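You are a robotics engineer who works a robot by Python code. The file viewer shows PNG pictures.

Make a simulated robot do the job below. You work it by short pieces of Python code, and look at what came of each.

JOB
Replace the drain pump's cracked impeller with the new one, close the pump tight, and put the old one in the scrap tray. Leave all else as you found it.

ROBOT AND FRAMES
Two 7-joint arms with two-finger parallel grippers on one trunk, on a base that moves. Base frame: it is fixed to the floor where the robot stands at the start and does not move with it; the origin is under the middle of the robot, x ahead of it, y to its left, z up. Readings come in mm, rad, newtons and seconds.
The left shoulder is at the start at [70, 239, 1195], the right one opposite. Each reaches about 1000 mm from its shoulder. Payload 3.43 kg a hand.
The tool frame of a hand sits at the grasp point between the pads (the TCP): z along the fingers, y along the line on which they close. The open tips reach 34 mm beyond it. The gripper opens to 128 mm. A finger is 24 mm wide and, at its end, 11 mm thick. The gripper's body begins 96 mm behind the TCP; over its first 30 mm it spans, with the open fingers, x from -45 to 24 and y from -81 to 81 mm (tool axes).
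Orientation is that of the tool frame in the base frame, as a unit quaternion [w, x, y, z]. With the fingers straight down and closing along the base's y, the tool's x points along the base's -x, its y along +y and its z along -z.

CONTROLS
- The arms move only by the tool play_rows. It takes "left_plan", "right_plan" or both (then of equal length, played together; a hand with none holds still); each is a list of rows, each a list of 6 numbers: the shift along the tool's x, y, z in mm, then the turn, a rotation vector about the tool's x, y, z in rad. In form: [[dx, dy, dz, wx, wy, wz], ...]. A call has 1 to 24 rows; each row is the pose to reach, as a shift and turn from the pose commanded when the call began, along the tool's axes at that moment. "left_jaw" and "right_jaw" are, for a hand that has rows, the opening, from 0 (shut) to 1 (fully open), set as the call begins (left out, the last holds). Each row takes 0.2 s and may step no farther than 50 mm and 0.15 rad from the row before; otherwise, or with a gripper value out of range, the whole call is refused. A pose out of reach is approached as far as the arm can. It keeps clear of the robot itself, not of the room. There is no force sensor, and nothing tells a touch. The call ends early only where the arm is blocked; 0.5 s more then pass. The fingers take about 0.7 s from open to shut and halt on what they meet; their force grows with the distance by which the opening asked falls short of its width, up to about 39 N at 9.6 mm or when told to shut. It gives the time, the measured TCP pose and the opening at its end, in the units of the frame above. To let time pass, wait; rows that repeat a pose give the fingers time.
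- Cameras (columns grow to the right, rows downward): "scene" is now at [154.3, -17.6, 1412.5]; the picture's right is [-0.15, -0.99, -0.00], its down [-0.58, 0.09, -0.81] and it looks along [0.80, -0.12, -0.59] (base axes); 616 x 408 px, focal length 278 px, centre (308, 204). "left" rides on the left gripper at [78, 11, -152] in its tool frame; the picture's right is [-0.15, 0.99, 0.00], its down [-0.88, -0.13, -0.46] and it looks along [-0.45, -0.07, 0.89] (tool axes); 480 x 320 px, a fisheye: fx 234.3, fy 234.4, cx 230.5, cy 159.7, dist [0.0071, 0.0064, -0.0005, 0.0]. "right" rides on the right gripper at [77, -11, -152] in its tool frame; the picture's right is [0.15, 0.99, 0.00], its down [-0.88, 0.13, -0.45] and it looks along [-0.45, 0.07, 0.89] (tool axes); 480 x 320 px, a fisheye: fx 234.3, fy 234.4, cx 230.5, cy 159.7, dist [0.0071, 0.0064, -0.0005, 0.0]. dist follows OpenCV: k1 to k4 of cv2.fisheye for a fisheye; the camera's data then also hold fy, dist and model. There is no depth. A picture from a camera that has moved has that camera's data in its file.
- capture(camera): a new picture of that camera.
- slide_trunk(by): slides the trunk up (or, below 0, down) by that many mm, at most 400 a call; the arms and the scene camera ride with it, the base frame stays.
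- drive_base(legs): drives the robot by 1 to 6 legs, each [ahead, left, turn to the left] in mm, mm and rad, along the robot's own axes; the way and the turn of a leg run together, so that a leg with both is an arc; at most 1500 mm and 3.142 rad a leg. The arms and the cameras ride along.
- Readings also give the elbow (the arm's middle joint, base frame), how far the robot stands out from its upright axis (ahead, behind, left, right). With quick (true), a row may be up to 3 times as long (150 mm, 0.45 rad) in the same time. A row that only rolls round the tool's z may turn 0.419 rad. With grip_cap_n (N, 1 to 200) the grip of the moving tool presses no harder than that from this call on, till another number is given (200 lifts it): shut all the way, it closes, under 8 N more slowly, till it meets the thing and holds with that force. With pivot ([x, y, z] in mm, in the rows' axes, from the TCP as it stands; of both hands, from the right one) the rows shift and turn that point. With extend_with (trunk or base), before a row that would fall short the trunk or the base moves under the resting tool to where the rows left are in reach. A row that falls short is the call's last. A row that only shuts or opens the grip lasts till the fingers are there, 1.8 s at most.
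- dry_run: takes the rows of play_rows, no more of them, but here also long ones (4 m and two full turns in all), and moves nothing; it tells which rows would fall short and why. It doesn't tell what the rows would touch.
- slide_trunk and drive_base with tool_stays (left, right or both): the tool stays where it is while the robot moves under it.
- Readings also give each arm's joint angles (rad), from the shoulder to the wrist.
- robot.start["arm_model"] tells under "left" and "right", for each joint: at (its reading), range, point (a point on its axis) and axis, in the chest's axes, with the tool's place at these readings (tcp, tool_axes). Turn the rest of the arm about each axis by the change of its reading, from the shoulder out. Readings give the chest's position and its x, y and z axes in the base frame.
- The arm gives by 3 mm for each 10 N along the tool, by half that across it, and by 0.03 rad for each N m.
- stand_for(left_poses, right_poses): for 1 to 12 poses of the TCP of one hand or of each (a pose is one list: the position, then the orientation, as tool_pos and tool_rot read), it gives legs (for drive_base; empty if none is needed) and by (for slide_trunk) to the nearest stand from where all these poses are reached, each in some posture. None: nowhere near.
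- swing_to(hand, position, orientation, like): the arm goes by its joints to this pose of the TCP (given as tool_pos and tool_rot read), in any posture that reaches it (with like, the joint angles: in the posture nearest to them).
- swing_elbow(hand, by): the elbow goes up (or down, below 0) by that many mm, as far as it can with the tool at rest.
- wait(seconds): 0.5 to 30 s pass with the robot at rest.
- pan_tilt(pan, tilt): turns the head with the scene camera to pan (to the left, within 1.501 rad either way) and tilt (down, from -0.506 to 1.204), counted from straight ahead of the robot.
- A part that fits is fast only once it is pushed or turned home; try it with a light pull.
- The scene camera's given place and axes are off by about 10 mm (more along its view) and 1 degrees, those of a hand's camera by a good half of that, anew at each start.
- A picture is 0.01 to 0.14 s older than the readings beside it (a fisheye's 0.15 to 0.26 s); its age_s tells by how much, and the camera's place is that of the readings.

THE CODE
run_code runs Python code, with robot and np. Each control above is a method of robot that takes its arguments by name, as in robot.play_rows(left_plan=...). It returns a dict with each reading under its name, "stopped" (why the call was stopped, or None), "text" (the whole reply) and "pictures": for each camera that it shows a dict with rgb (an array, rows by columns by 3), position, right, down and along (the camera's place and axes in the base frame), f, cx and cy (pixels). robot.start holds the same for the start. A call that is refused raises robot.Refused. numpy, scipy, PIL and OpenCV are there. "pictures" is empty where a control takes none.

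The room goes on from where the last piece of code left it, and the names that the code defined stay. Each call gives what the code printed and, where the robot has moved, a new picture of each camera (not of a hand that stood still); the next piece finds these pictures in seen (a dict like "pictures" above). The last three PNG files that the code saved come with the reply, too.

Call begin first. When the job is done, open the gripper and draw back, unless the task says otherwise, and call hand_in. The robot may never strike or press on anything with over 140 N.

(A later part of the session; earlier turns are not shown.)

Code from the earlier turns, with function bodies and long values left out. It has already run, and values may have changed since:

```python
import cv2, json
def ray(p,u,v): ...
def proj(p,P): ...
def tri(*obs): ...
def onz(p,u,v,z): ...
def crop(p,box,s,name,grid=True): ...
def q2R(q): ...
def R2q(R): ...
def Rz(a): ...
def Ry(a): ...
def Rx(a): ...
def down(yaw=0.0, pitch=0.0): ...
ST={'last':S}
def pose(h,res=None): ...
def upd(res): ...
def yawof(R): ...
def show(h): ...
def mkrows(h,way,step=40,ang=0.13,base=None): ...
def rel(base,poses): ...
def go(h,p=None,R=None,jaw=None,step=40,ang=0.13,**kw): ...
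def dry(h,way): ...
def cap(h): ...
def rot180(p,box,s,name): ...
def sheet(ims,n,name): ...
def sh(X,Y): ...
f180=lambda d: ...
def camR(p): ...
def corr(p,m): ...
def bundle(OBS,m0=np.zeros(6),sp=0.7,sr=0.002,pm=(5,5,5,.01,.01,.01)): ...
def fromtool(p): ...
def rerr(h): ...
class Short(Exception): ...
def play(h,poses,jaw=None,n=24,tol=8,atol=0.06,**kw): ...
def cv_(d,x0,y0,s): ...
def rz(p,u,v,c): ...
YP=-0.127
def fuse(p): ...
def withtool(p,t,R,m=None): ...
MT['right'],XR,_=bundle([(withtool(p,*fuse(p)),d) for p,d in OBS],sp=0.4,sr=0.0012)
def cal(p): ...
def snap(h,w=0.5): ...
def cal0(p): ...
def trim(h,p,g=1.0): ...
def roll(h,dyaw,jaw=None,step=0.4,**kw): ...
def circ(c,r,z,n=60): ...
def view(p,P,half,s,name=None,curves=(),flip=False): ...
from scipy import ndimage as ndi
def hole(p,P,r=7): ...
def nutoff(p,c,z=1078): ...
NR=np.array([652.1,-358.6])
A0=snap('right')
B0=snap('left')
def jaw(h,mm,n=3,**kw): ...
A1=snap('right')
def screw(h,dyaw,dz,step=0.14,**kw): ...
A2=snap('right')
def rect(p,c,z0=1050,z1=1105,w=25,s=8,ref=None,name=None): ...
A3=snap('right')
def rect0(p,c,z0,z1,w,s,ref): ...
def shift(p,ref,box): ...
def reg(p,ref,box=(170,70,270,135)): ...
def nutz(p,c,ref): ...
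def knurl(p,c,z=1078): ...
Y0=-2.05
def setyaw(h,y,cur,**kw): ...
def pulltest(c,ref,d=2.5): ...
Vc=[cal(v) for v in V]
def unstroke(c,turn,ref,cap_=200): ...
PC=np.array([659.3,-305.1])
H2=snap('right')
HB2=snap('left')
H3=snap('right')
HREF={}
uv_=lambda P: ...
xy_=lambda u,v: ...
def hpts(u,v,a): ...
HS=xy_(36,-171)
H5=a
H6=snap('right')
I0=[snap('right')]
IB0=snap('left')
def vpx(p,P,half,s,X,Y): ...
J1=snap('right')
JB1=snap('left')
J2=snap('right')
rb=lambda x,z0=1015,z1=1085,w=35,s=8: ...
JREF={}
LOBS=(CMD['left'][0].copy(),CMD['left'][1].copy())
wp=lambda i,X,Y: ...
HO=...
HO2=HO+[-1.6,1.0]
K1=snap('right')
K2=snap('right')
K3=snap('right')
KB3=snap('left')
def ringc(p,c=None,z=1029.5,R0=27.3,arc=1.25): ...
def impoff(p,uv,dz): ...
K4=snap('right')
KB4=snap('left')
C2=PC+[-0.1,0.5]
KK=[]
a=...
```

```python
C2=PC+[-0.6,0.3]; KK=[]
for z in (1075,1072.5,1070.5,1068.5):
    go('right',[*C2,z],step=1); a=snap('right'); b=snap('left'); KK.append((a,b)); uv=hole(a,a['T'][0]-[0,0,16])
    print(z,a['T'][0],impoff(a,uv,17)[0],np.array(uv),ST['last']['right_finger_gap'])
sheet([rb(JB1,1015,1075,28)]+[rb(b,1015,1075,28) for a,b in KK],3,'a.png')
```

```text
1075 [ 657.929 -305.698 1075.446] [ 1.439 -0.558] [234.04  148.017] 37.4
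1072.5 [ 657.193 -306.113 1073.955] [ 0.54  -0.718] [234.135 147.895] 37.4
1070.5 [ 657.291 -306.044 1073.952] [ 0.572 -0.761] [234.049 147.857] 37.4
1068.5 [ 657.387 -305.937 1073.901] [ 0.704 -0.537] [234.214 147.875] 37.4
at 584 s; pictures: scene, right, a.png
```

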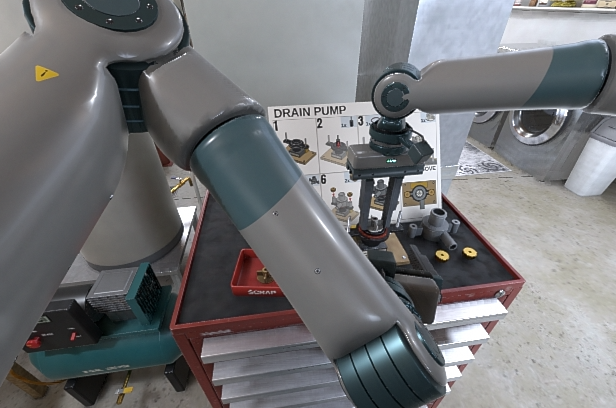

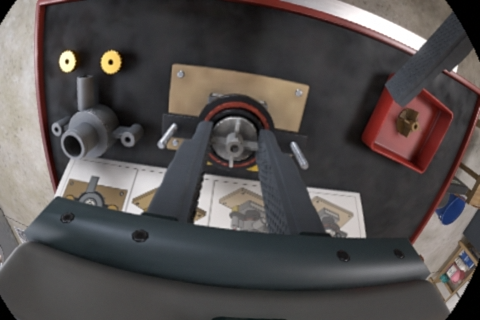

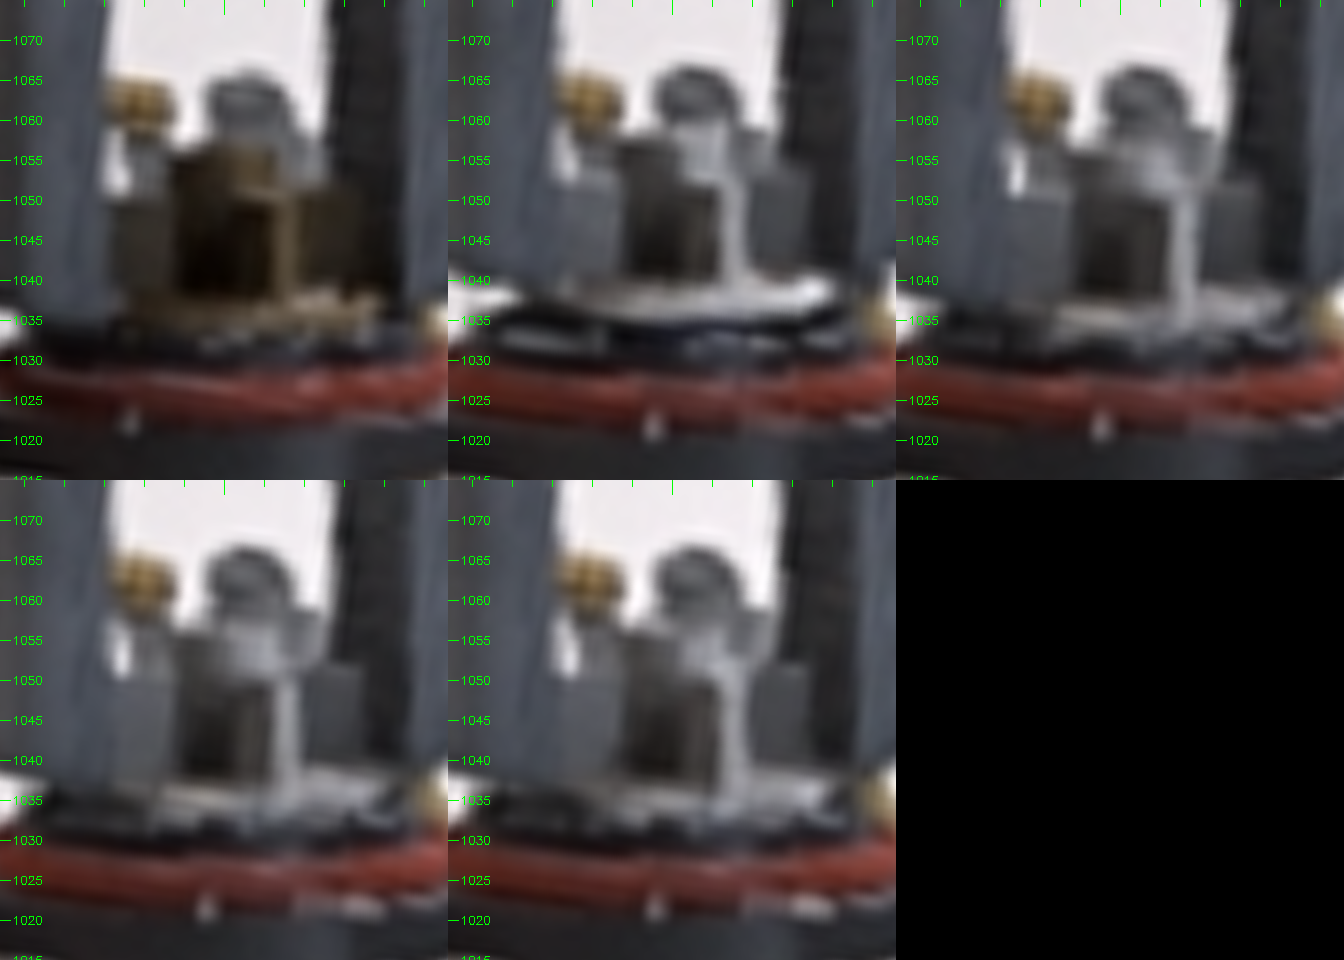

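```python
go('right',[*C2,1072.8],step=1.5); jaw('right',50,5); go('right',[*C2,1112],step=8); a=snap('right'); b=snap('left'); NEWV=(a,b)
go('right',[*C2,1150],step=20); roll('right',1.444-YP); go('right',[*HS,1150],step=30); go('right',[*HS,1075],step=15); a1=snap('right'); print(a1['T'][0])
go('right',[*HS,1032.7],step=8); H7=snap('right'); print(H7['T'][0],H6['T'][0])
sheet([view(a,[*PC,1045],35,8),rb(IB0,1015,1085,35),rb(b,1015,1085,35)],3,'a.png')
sheet([crop(x,(190,50,320,210),5,None) for x in (H6,H7)],2,'b.png')
```

```text
[ 673.578 -479.412 1075.13 ]
[ 672.436 -481.298 1031.986] [ 674.136 -479.176 1033.294]
at 598 s; pictures: scene, right, a.png, b.png
```

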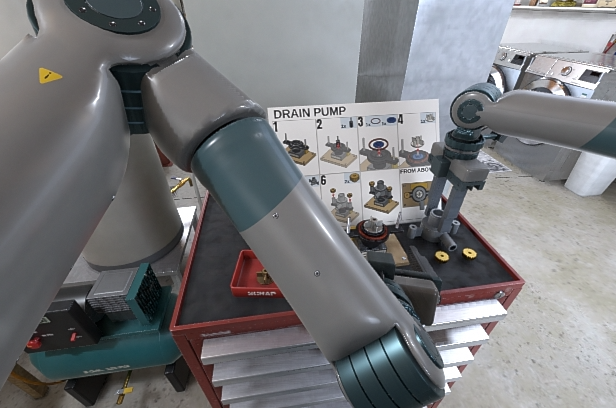

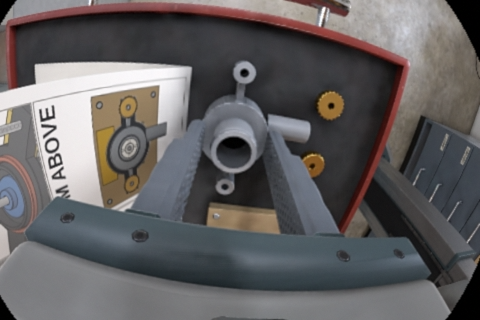

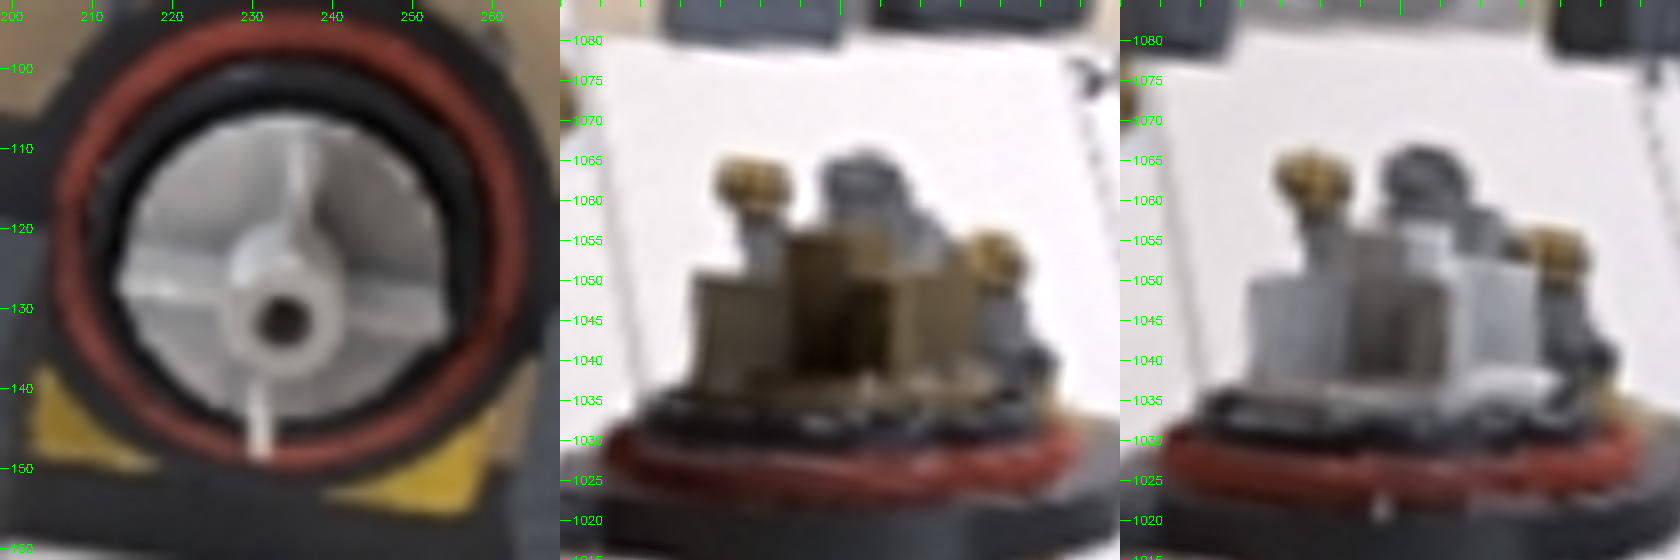

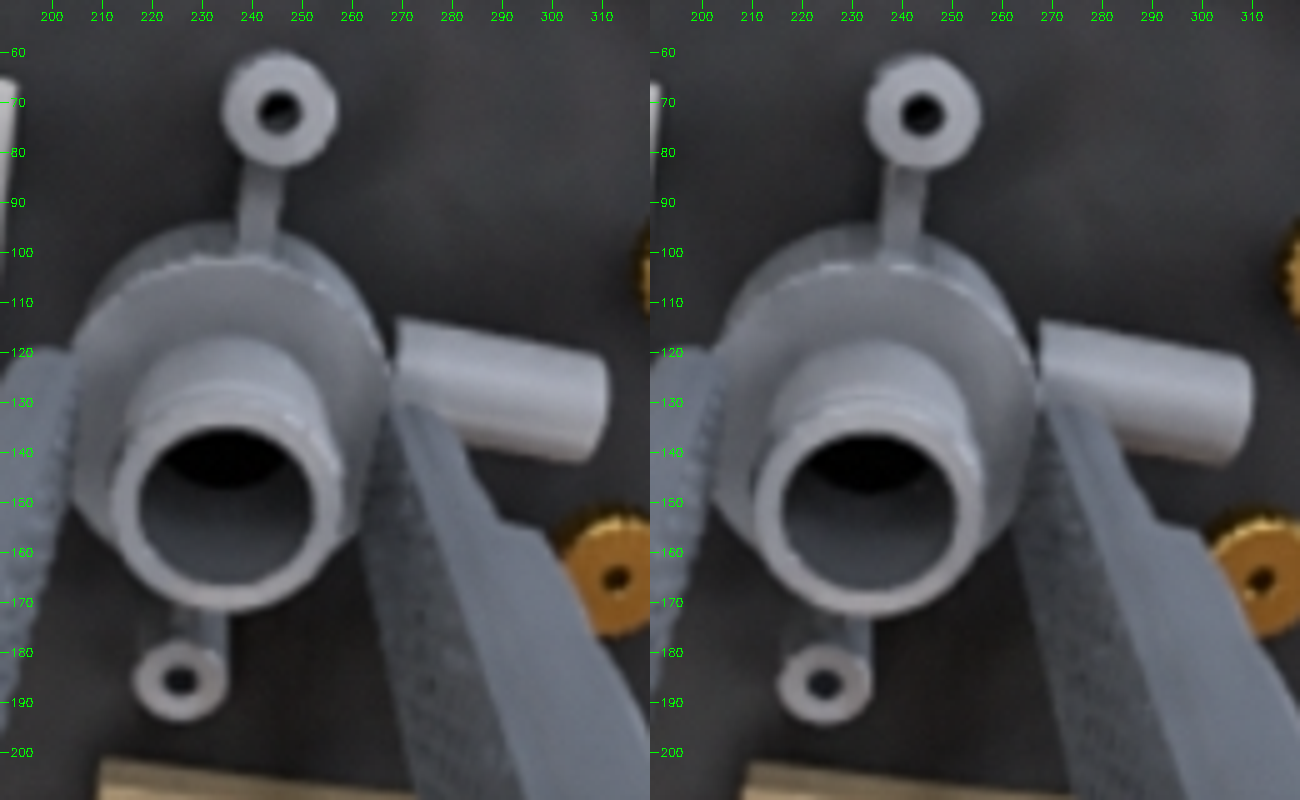

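```python
HS2=HS+[1.0,0.5]
go('right',[*HS2,1033.2]); print('gap',jaw('right',0,9,grip_cap_n=28)); H8=snap('right')
go('right',[*HS2,1060],step=5); go('right',[*HS2,1170],step=20); go('right',[*PC,1170],step=20); H9=snap('right')
go('right',[*PC,1150],step=5); H10=snap('right'); HB10=snap('left'); print(H10['T'][0],ST['last']['right_finger_gap'])
def ears(p):
    g=p['rgb'].astype(np.float32).mean(2); return shift(p,H5,(232,58,260,86)),shift(p,H5,(215,177,238,196)),shift(p,H5,(212,150,258,174))
for x in (H8,HREF[1170][0],H9,HREF[1150][0],H10): print(ears(x))
sheet([crop(x,(190,35,320,205),5,None) for x in (HREF[1150][0],H10)],2,'a.png')
sheet([rect(x,PC,z0=1005,z1=1125,w=70,s=6,ref=reg(x,B0,(150,30,280,100))) for x in (HREF[1150][1],HB10)],2,'b.png')
```

```text
gap 32.0
[ 659.7   -307.089 1150.192] 32.0
(array([-0.331,  0.373], dtype=float32), array([-0.048, -0.198], dtype=float32), array([-0.135, -0.285], dtype=float32))
(array([-0.175, -0.377], dtype=float32), array([-0.175,  0.193], dtype=float32), array([-0.127,  0.293], dtype=float32))
(array([-0.44 , -0.223], dtype=float32), array([-0.189,  0.02 ], dtype=float32), array([-0.258,  0.068], dtype=float32))
(array([-0.132, -0.204], dtype=float32), array([-0.171, -0.058], dtype=float32), array([-0.166,  0.262], dtype=float32))
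(array([-0.191,  0.033], dtype=float32), array([-0.109, -0.22 ], dtype=float32), array([-0.371,  0.047], dtype=float32))
at 609 s; pictures: scene, right, a.png, b.png
```

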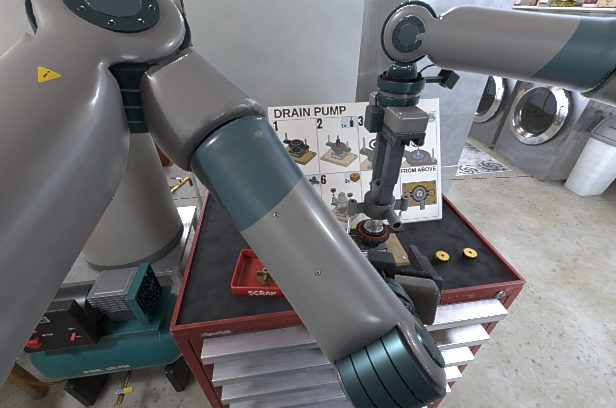

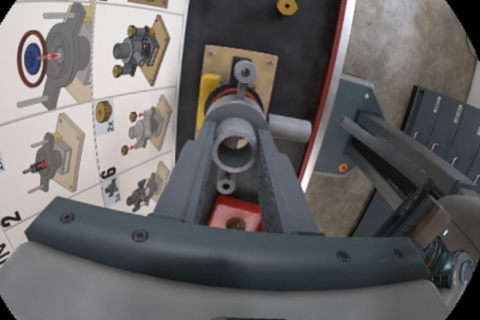

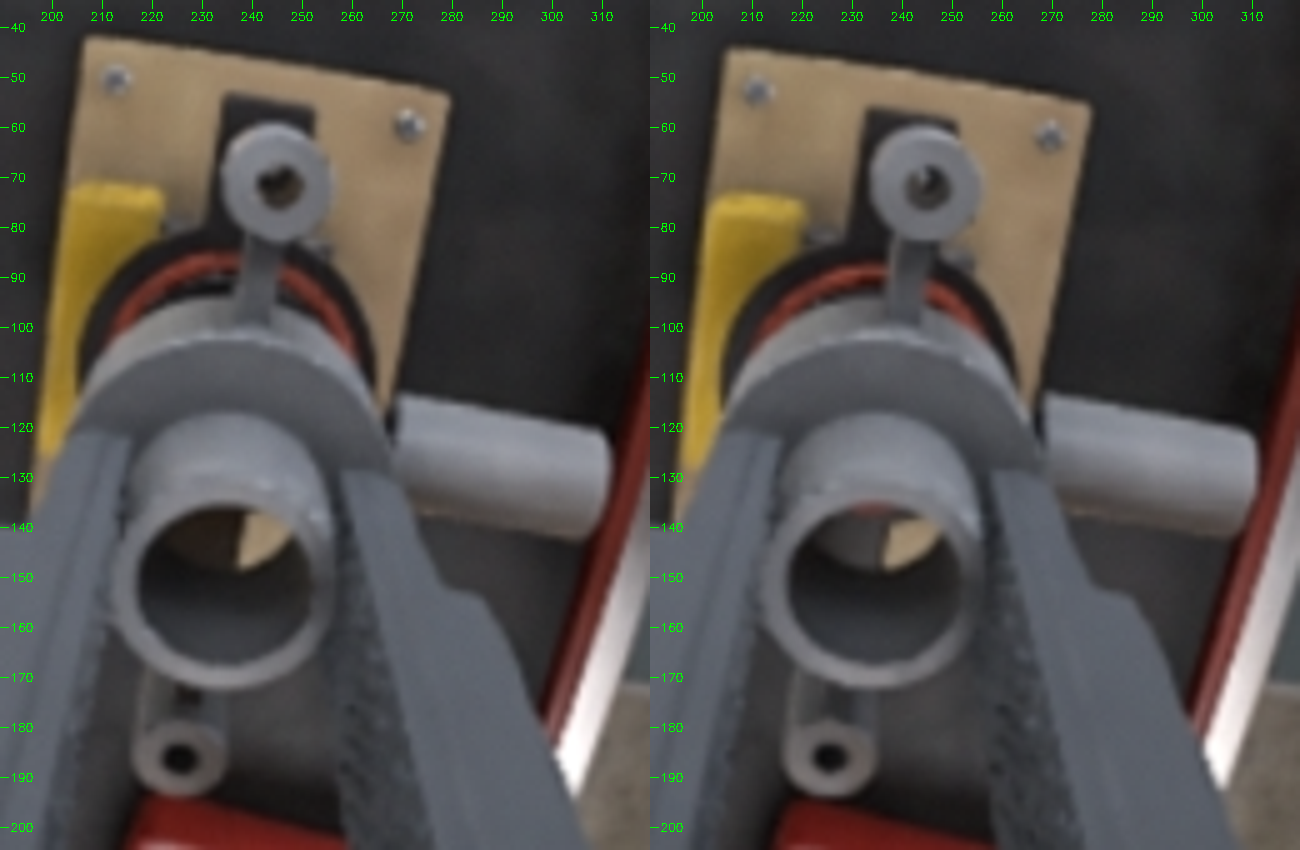

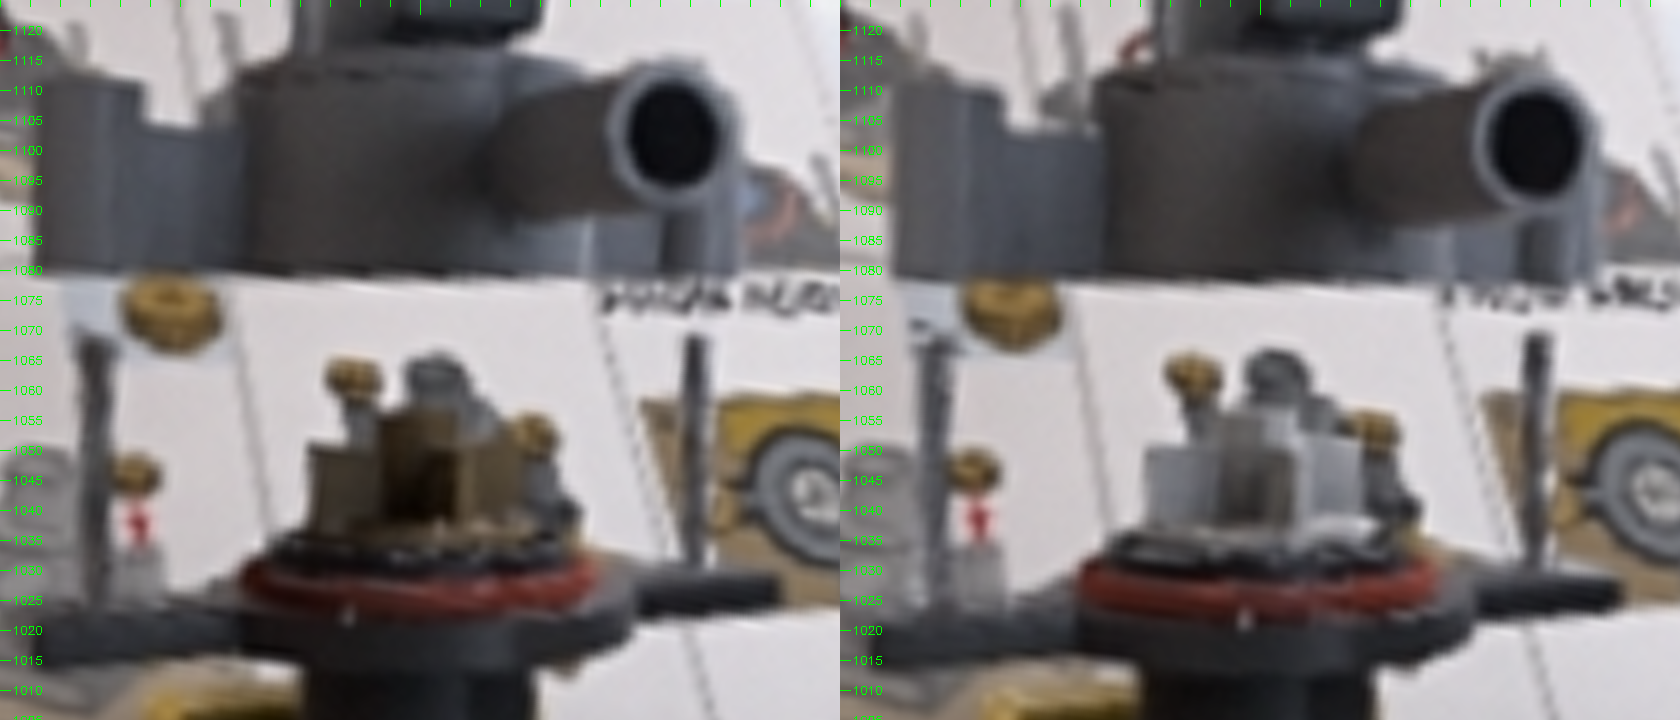

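```python
def blob(p,P,r=4.5):
    u,v=proj(p,P); im=p['rgb'].astype(float); g=ndi.gaussian_filter((im[...,2]-im[...,0])/(im.sum(2)+30),0.6)
    yy,xx=np.mgrid[:g.shape[0],:g.shape[1]]
    for _ in range(5):
        d=np.hypot(xx-u,yy-v); bg=np.median(g[(d>4.5)&(d<6)]); w=np.clip(g-bg-0.3*(g[d<r].max()-bg),0,None)*(d<r); u,v=(w*xx).sum()/w.sum(),(w*yy).sum()/w.sum()
    return u,v
SC={k:XR[k].copy() for k in('BR','FR','BL','FL')}
def hoff(p,z=1069,keys=('BR','FR')):
    t,R=p['T']; ax=(t+R[:,2]*(z-t[2])/R[2,2])[:2]
    e=np.mean([onz(p,*blob(p,SC[k]),973)[:2]-SC[k][:2] for k in keys],0)
    return ax-e-PC
for nm,x in [('H2',H2),('H3',H3)]+[(z,HREF[z][0]) for z in HREF]+[('H9',H9),('H10',H10)]:
    t,R=x['T']; ax=(t+R[:,2]*(1069-t[2])/R[2,2])[:2]
    print(nm,hoff(x),ax-PC,'%.4f'%yawof(R), ax-ringc(x,arc=0.8)[0] if nm not in('H2',) else '')
```

```text
H2 [-0.393  0.556] [-0.455 -0.52 ] 1.4449 
H3 [0.024 1.647] [0.52 0.75] 1.4431 [1.13  3.641]
1125 [-0.199  1.368] [-0.15   1.147] 1.4444 [1.16  2.141]
1140 [0.634 1.171] [0.177 0.648] 1.4429 [1.439 1.199]
1150 [0.692 2.014] [1.384 1.299] 1.4443 [1.353 2.143]
1170 [0.592 1.071] [-0.047  0.791] 1.4435 [1.223 1.116]
H9 [-2.328 -0.444] [-2.398 -1.099] 1.4422 [-1.662 -0.554]
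H10 [-0.84  -1.149] [ 0.186 -1.727] 1.4413 [ 0.338 -0.956]
at 609 s; pictures: none, as the robot has not moved
```

```python
TG=np.array([0.05,1.1]); C3=PC+[0.9,2.2]
go('right',[*C3,1146],step=2)
for i in range(3):
    a=snap('right'); e=hoff(a)-TG; print('e',e,a['T'][0])
    if np.linalg.norm(e)<0.5: break
    C3=C3-0.8*e; go('right',[*C3,1146-0.7*(i+1)],step=2)
KK=[]
for z in (1141,1138,1134,1126):
    go('right',[*C3,z],step=1.2); a=snap('right'); b=snap('left'); KK.append((a,b)); print(z,a['T'][0],hoff(a)-TG,ears(a)[0])
    if a['T'][0][2]-z>2.0: break
sheet([rect(b,PC,z0=1015,z1=1110,w=70,s=5,ref=reg(b,B0,(150,30,280,100))) for a,b in KK],2,'b.png')
```

```text
e [0.274 1.141] [ 660.449 -303.211 1145.706]
e [-0.056  0.321] [ 659.592 -304.81  1145.406]
1141 [ 660.461 -304.63  1140.923] [0.548 0.361] [-0.511  0.061]
1138 [ 658.524 -305.378 1138.12 ] [-0.227  0.265] [-0.541 -0.014]
1134 [ 659.058 -304.477 1133.821] [-0.186  0.535] [-0.554 -0.016]
1126 [ 660.483 -303.864 1126.951] [0.383 0.63 ] [-0.628  0.013]
at 622 s; pictures: scene, right, b.png
```

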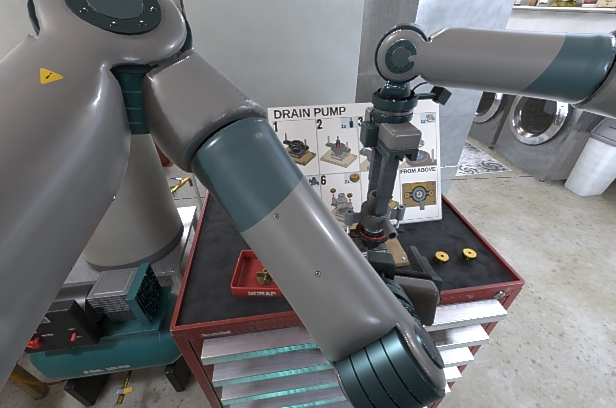

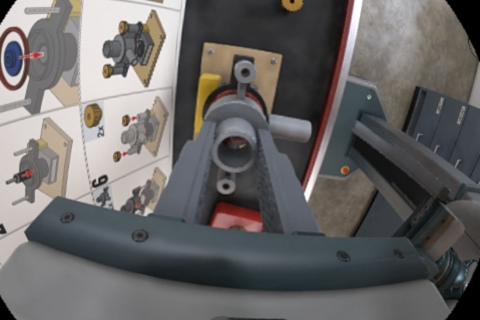

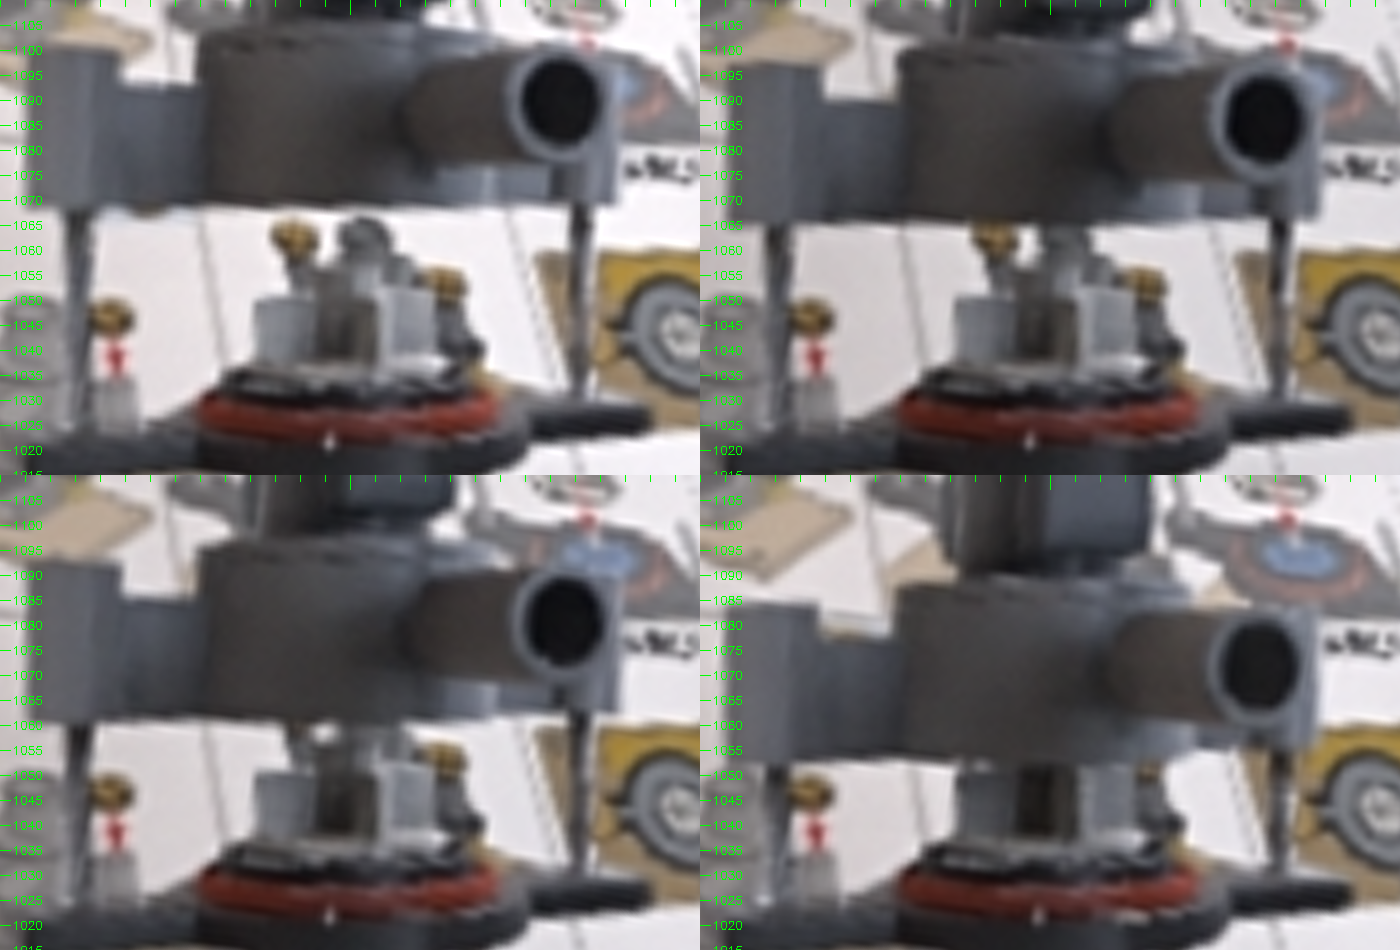

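```python
C3=C3+[-0.1,-0.6]; KK=[]
for z in (1115,1108,1104,1101):
    go('right',[*C3,z],step=1.5); a=snap('right'); b=snap('left'); KK.append((a,b)); print(z,a['T'][0],hoff(a)-TG,ears(a)[0])
    if a['T'][0][2]-z>2.0: break
sheet([rect(b,PC,z0=1005,z1=1100,w=70,s=6,ref=reg(b,B0,(150,30,280,100))) for b in (HB2,KK[-1][1])],2,'b.png')
```

```text
1115 [ 659.061 -304.181 1114.793] [-0.087  0.503] [-0.499  0.194]
1108 [ 658.151 -304.781 1108.043] [-0.02   0.363] [-0.649  0.707]
1104 [ 659.151 -304.678 1104.596] [0.074 0.324] [-1.192  0.245]
1101 [ 659.343 -304.651 1104.559] [0.243 0.421] [-1.836  0.057]
at 631 s; pictures: scene, right, b.png
```

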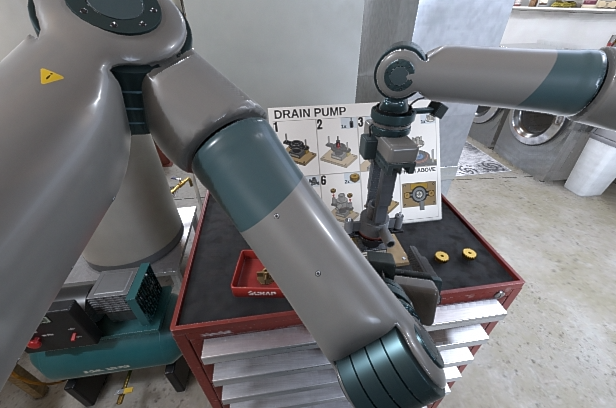

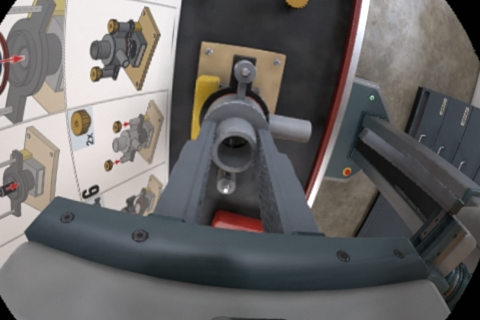

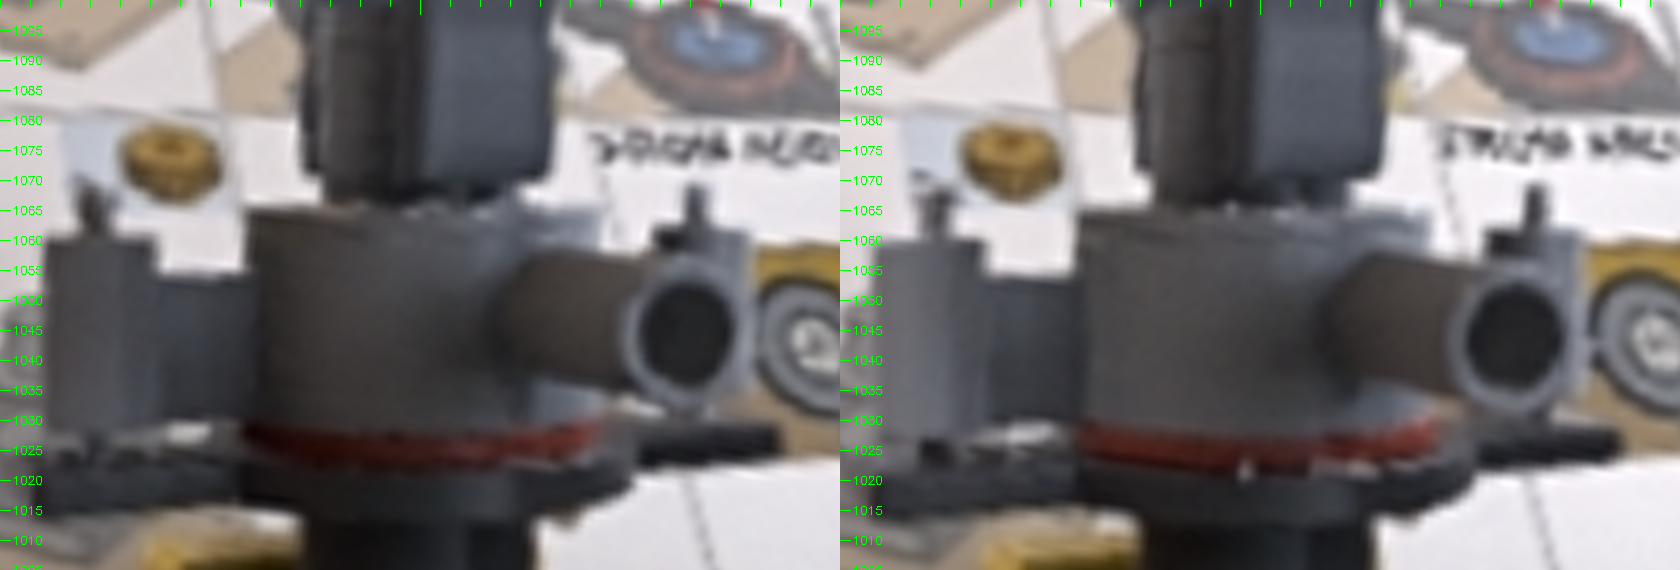

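```python
go('right',[*C3,1103.7],step=2); jaw('right',50,5); go('right',[*C3,1150],step=10); HV=snap('right'); HVB=snap('left')
def picknut(c):
    c=np.array(c,float)
    go('right',[*c,1150],jaw=40/128,step=30); go('right',[*c,1022],step=20); a=snap('right'); P,o,uv=nutoff(a,c,978); print(a['T'][0],P,o)
    assert np.linalg.norm(o)<4
    c=c+o; go('right',[*c,1005],step=6); go('right',[*c,997.0],step=3); a=snap('right'); P,o,uv=nutoff(a,c,978); print(a['T'][0],P,o)
    if np.linalg.norm(o)>0.6: c=c+0.8*o; go('right',[*c,997.0])
    g=jaw('right',0,9,grip_cap_n=15); a1=snap('right'); print('gap',g,a1['T'][0],np.array(hole(a1,a1['T'][0]-[0,0,19])))
    go('right',[*c,1010],step=3); a2=snap('right'); print(ST['last']['right_finger_gap'],np.array(hole(a2,a2['T'][0]-[0,0,19])))
    return c,a1,a2
c,a1,a2=picknut([592.1,-445.3])
sheet([view(HV,[*PC,1066],75,4)]+[view(x,x['T'][0]-[0,0,19],30,10) for x in (a1,a2)],3,'a.png')
```

```text
[ 591.411 -444.713 1021.677] [ 592.387 -444.832  978.   ] [ 0.91  -0.217]
[ 591.3   -445.11   996.678] [ 592.226 -444.316  978.   ] [0.89  0.752]
gap 25.0 [ 592.809 -444.204  996.408] [234.329 145.073]
25.0 [234.485 145.08 ]
at 647 s; pictures: scene, right, a.png
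```

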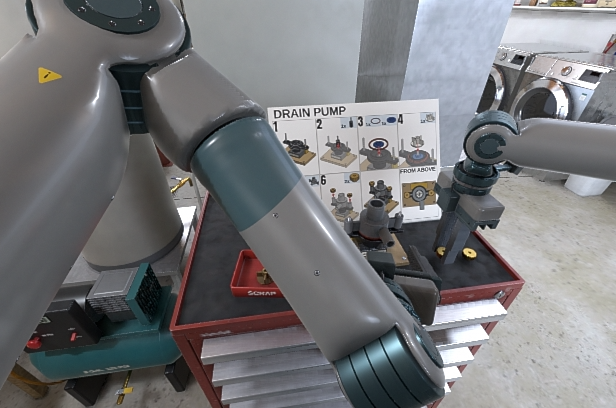

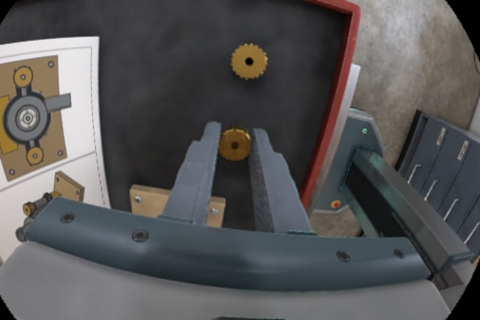

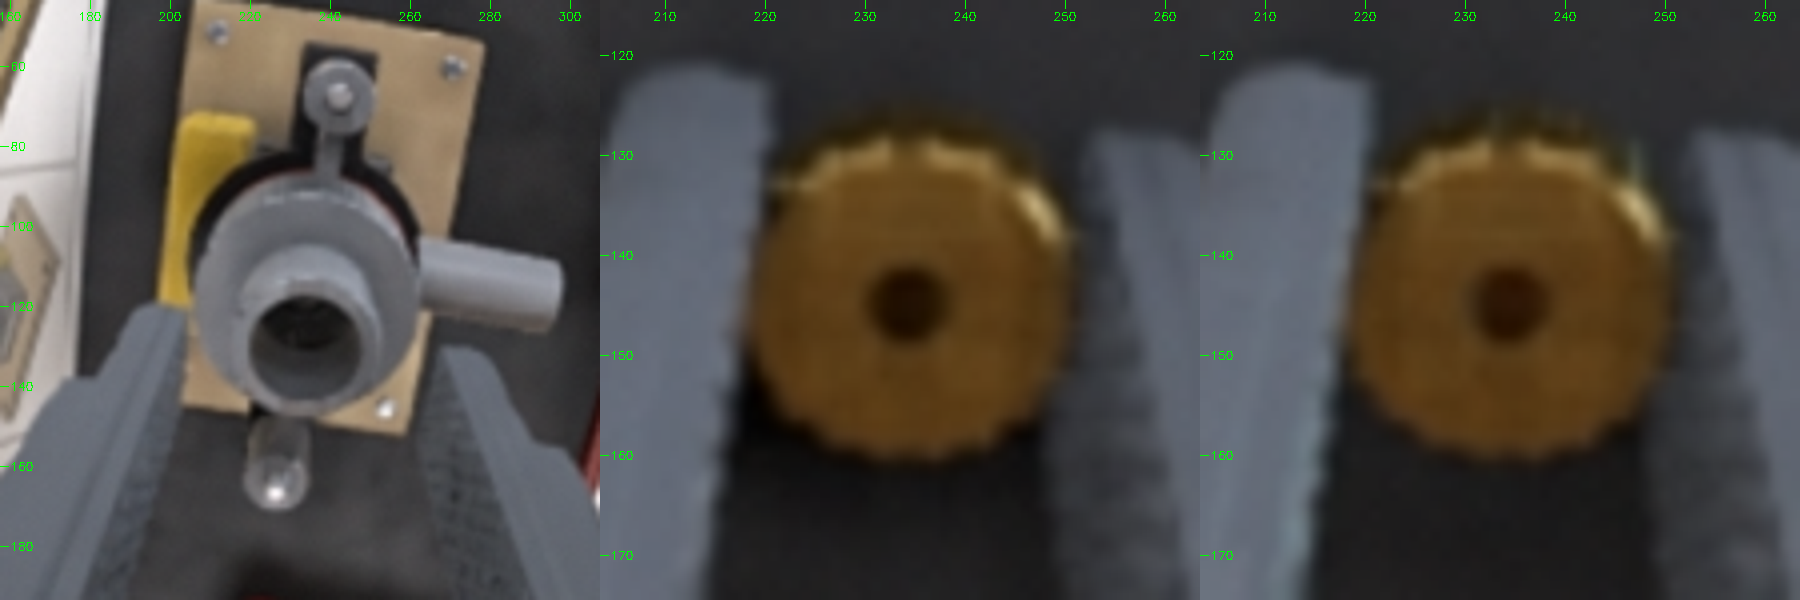

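```python
go('right',[*c,1150],step=20); go('right',[*NR,1150],step=15); N1=snap('right'); print(N1['T'][0],np.array(hole(N1,N1['T'][0]-[0,0,19])))
go('right',[*NR,1111],step=5); N2=snap('right'); NB2=snap('left'); print(N2['T'][0],np.array(hole(N2,N2['T'][0]-[0,0,19])))
def scr(p,keys): return np.mean([onz(p,*blob(p,SC[k]),973)[:2]-SC[k][:2] for k in keys],0)
def nutpos(p,keys,dz,uv=None):
    t=p['T'][0]; uv=uv or hole(p,t-[0,0,dz]); return onz(p,*uv,t[2]-dz)[:2]-scr(p,keys)
for x in (N1,N2): print(scr(x,('BR','FR')),nutpos(x,('BR','FR'),19.3)-XR['nR'][:2])
sheet([view(N1,[*NR,1069],45,8,None,[circ(NR,2,1069,10)]),view(N2,[*NR,1069],45,8),rect(NB2,NR,z0=1045,z1=1105,w=25,s=10,ref=reg(NB2,B0,(150,30,280,100)))],3,'a.png')
```

```text
[ 652.324 -358.857 1148.853] [234.245 144.795]
[ 652.216 -357.81  1110.553] [234.42  144.821]
[ 0.497 -1.49 ] [-0.483  1.163]
[ 0.18  -0.908] [-0.425  1.674]
at 655 s; pictures: scene, right
```

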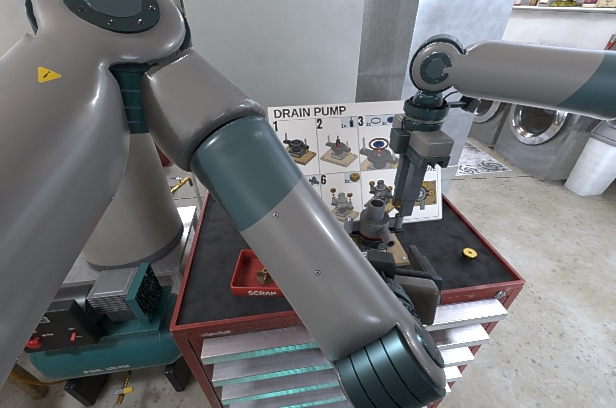

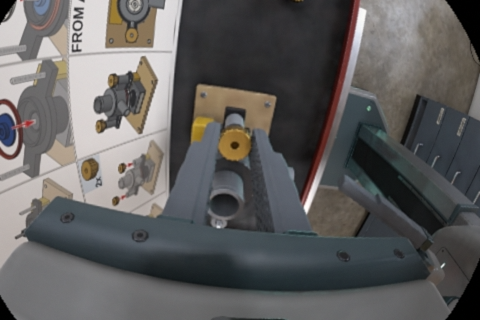

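```python
sheet([view(N1,[*NR,1069],35,8,None,[circ(NR,2,1069,10)]),view(N2,[*NR,1069],35,8),rect(NB2,NR,z0=1045,z1=1105,w=25,s=10,ref=reg(NB2,B0,(150,30,280,100)))],3,'a.png')
x=Vc[4]; print('V4',nutpos(x,('BR','FR'),x['T'][0][2]-1078,hole(x,[*NR,1078]))-XR['nR'][:2])
for x in (A0,A1,A2,A3): 
    for ks in (('BR',),('FR',),('FL',),('BL',)):
        u,v=proj(x,SC[ks[0]]); print('%.2f'%yawof(x['T'][1]),ks,np.array([u,v]).round(),scr(x,ks),end=' | ')
    print()
```

```text
V4 [0.093 0.289]
-2.05 ('BR',) [268. 111.] [-0.09   0.496] | -2.05 ('FR',) [205. 123.] [ 1.139 -6.465] | -2.05 ('FL',) [180.  22.] [ 0.063 -0.013] | -2.05 ('BL',) [249.   6.] [-0.275  0.079] | 
-2.05 ('BR',) [268. 111.] [-0.335  0.415] | -2.05 ('FR',) [205. 123.] [ 1.352 -1.665] | -2.05 ('FL',) [180.  22.] [-0.345  0.166] | -2.05 ('BL',) [249.   6.] [-0.607  0.16 ] | 
-0.55 ('BR',) [235. 140.] [4.995 3.389] | -0.55 ('FR',) [217.  79.] [-0.179 -0.81 ] | -0.55 ('FL',) [321.  56.] [-0.647 -0.222] | -0.55 ('BL',) [330. 116.] [-1.575 -3.301] | 
2.59 ('BR',) [234.  75.] [ 0.168 -0.785] | 2.59 ('FR',) [251. 136.] [ -8.605 -14.892] | 2.59 ('FL',) [160. 159.] [-10.81   10.682] | 2.59 ('BL',) [138. 106.] [ 0.005 -0.218] |
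at 655 s; pictures: a.png
```

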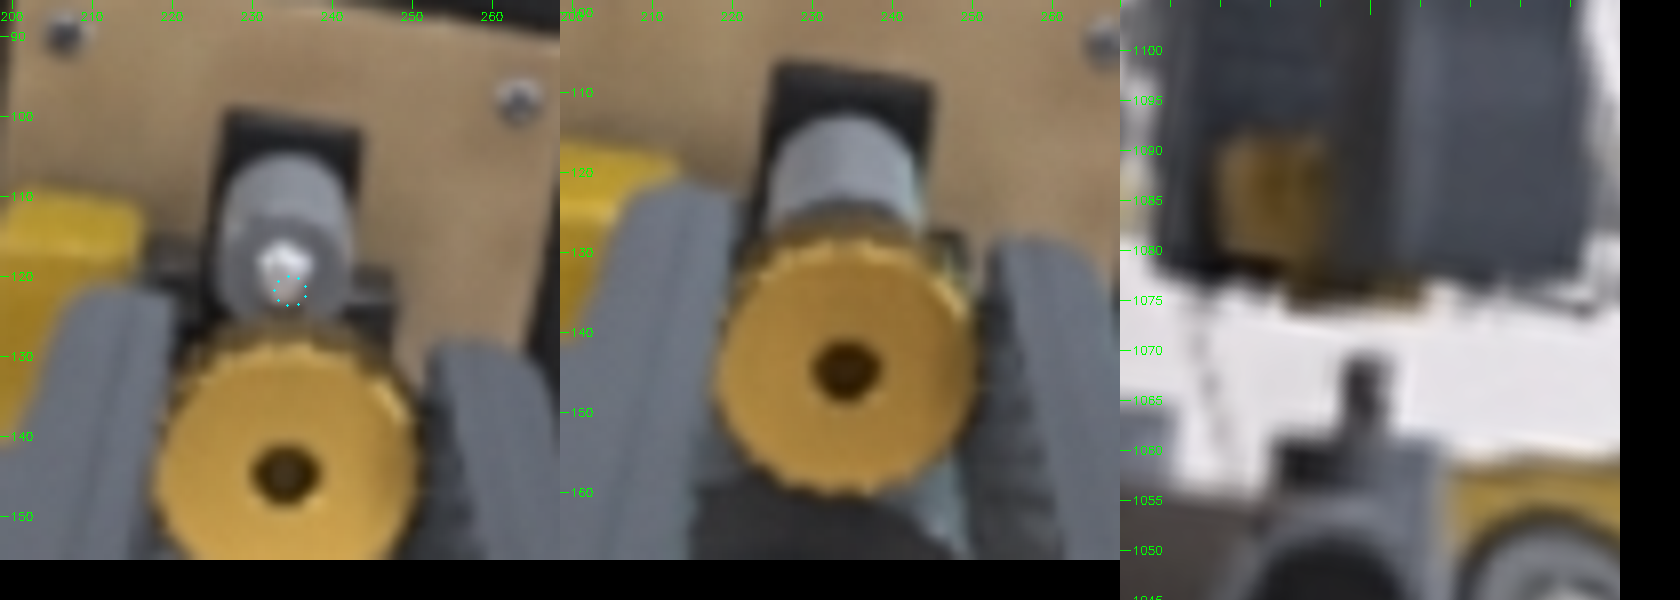

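```python
def placenut(c,cref,keys,cmd,tg=np.array([0.1,0.25])):
    cmd=np.array(cmd,float)
    for i in range(4):
        go('right',[*cmd,1109.5-0.6*i],step=1.5); a=snap('right'); e=nutpos(a,keys,19.3,(234.35,144.85) if UVFIX is None else UVFIX)-cref-tg; print('e',e,a['T'][0])
        if np.linalg.norm(e)<0.45: break
        cmd=cmd-0.8*e
    KK=[]
    for z in (1105,1103,1101.3,1100):
        go('right',[*cmd,z],step=0.8); a=snap('right'); b=snap('left'); KK.append((a,b)); print(z,a['T'][0],nutpos(a,keys,19.3,(234.35,144.85) if UVFIX is None else UVFIX)-cref-tg,ST['last']['right_finger_gap'])
        if a['T'][0][2]-z>2.0: break
    sheet([rect(b,c,z0=1050,z1=1100,ref=reg(b,B0,(150,30,280,100))) for a,b in KK]+[view(a,a['T'][0]-[0,0,19],25,8) for a,b in KK],len(KK),'a.png')
    return cmd
UVFIX=None
CR=placenut(NR,XR['nR'][:2],('BR','FR'),NR+[0.45,-1.2]); print(CR)
```

```text
e [0.203 0.201] [ 652.323 -359.189 1109.663]
1105 [ 651.595 -360.074 1105.418] [-1.095  0.085] 25.0
1103 [ 652.264 -358.873 1104.145] [-0.184 -0.078] 25.0
1101.3 [ 652.733 -359.269 1102.448] [ 0.126 -0.087] 25.0
1100 [ 652.108 -358.819 1102.698] [ 0.009 -0.164] 25.0
[ 652.55 -359.8 ]
at 664 s; pictures: scene, right, a.png
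```

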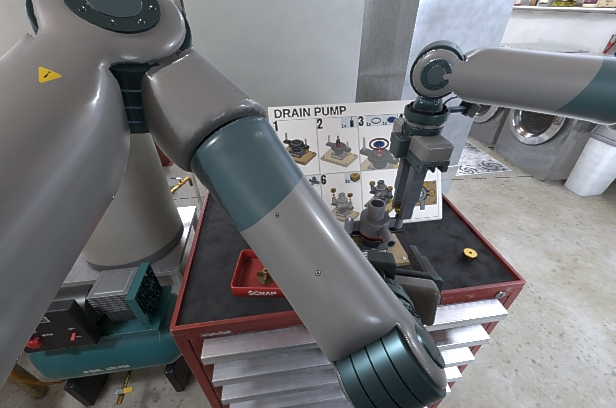

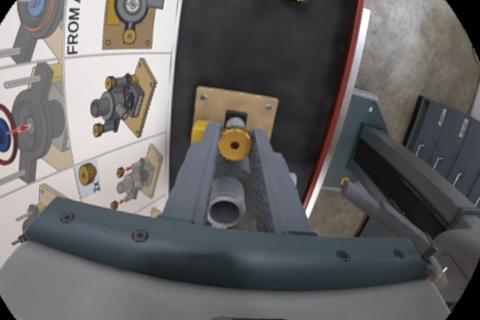

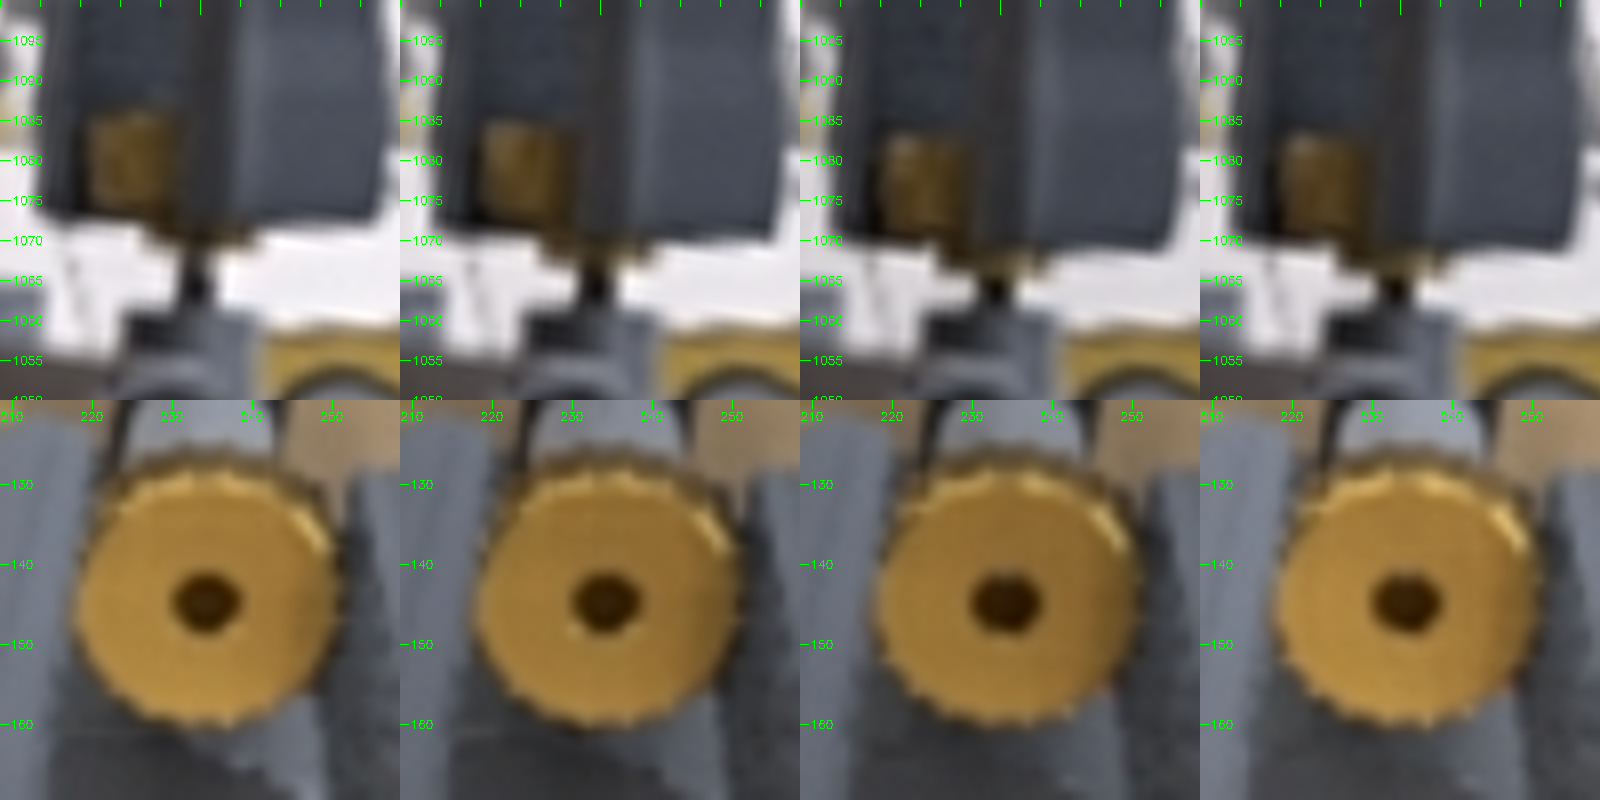

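```python
go('right',[*CR,1101.0]); screw('right',Y0-1.444,-0.3,step=0.12); a=snap('right'); print(a['T'][0]); show('right')
go('right',[*CR,1102.0]); 
REFB=reg(KB3,B0,(150,30,280,100))
def nutz2(p,c):
    q=reg(p,B0,(150,30,280,100)); im,z,x=rect0(q,c,1050,1110,20,10,q)
    br=(im[...,0]-im[...,2])/(im.sum(2)+30); pr=br[:,(x>-5)&(x<3)].mean(1)
    pk=pr[(z>1064)&(z<1085)].max(); i=np.argmax(pr*((z>1064)&(z<1085))); m=pr>pk*0.45
    a=i
    while a>0 and m[a]:a-=1
    b=i
    while b<len(z)-1 and m[b]:b+=1
    return float(round(z[a],2)),float(round(z[b],2))
rn=lambda b,c:rect(b,c,z0=1050,z1=1100,ref=reg(b,B0,(150,30,280,100)))
b1=snap('left'); go('right',[*CR,1104.5],step=1); b2=snap('left'); print(pose('right')[0]); go('right',[*CR,1102.0],step=1)
print(nutz2(b1,NR),nutz2(b2,NR)); sheet([rn(b1,NR),rn(b2,NR)],2,'a.png')
```

```text
[ 652.101 -359.371 1101.05 ]
right t 671.9 pos [ 652.2 -359.8 1101.1] yaw -2.052 z [ 0.004  0.    -1.   ] gap 24.9 err [-0.35  0.    0.4 ] q [2.218, 0.735, -2.117, 1.841, 2.0, -1.381, 2.864]
[ 652.2 -359.8 1101.1]
(1067.9, 1063.3) (1068.2, 1064.0)
at 675 s; pictures: scene, right, a.png
```

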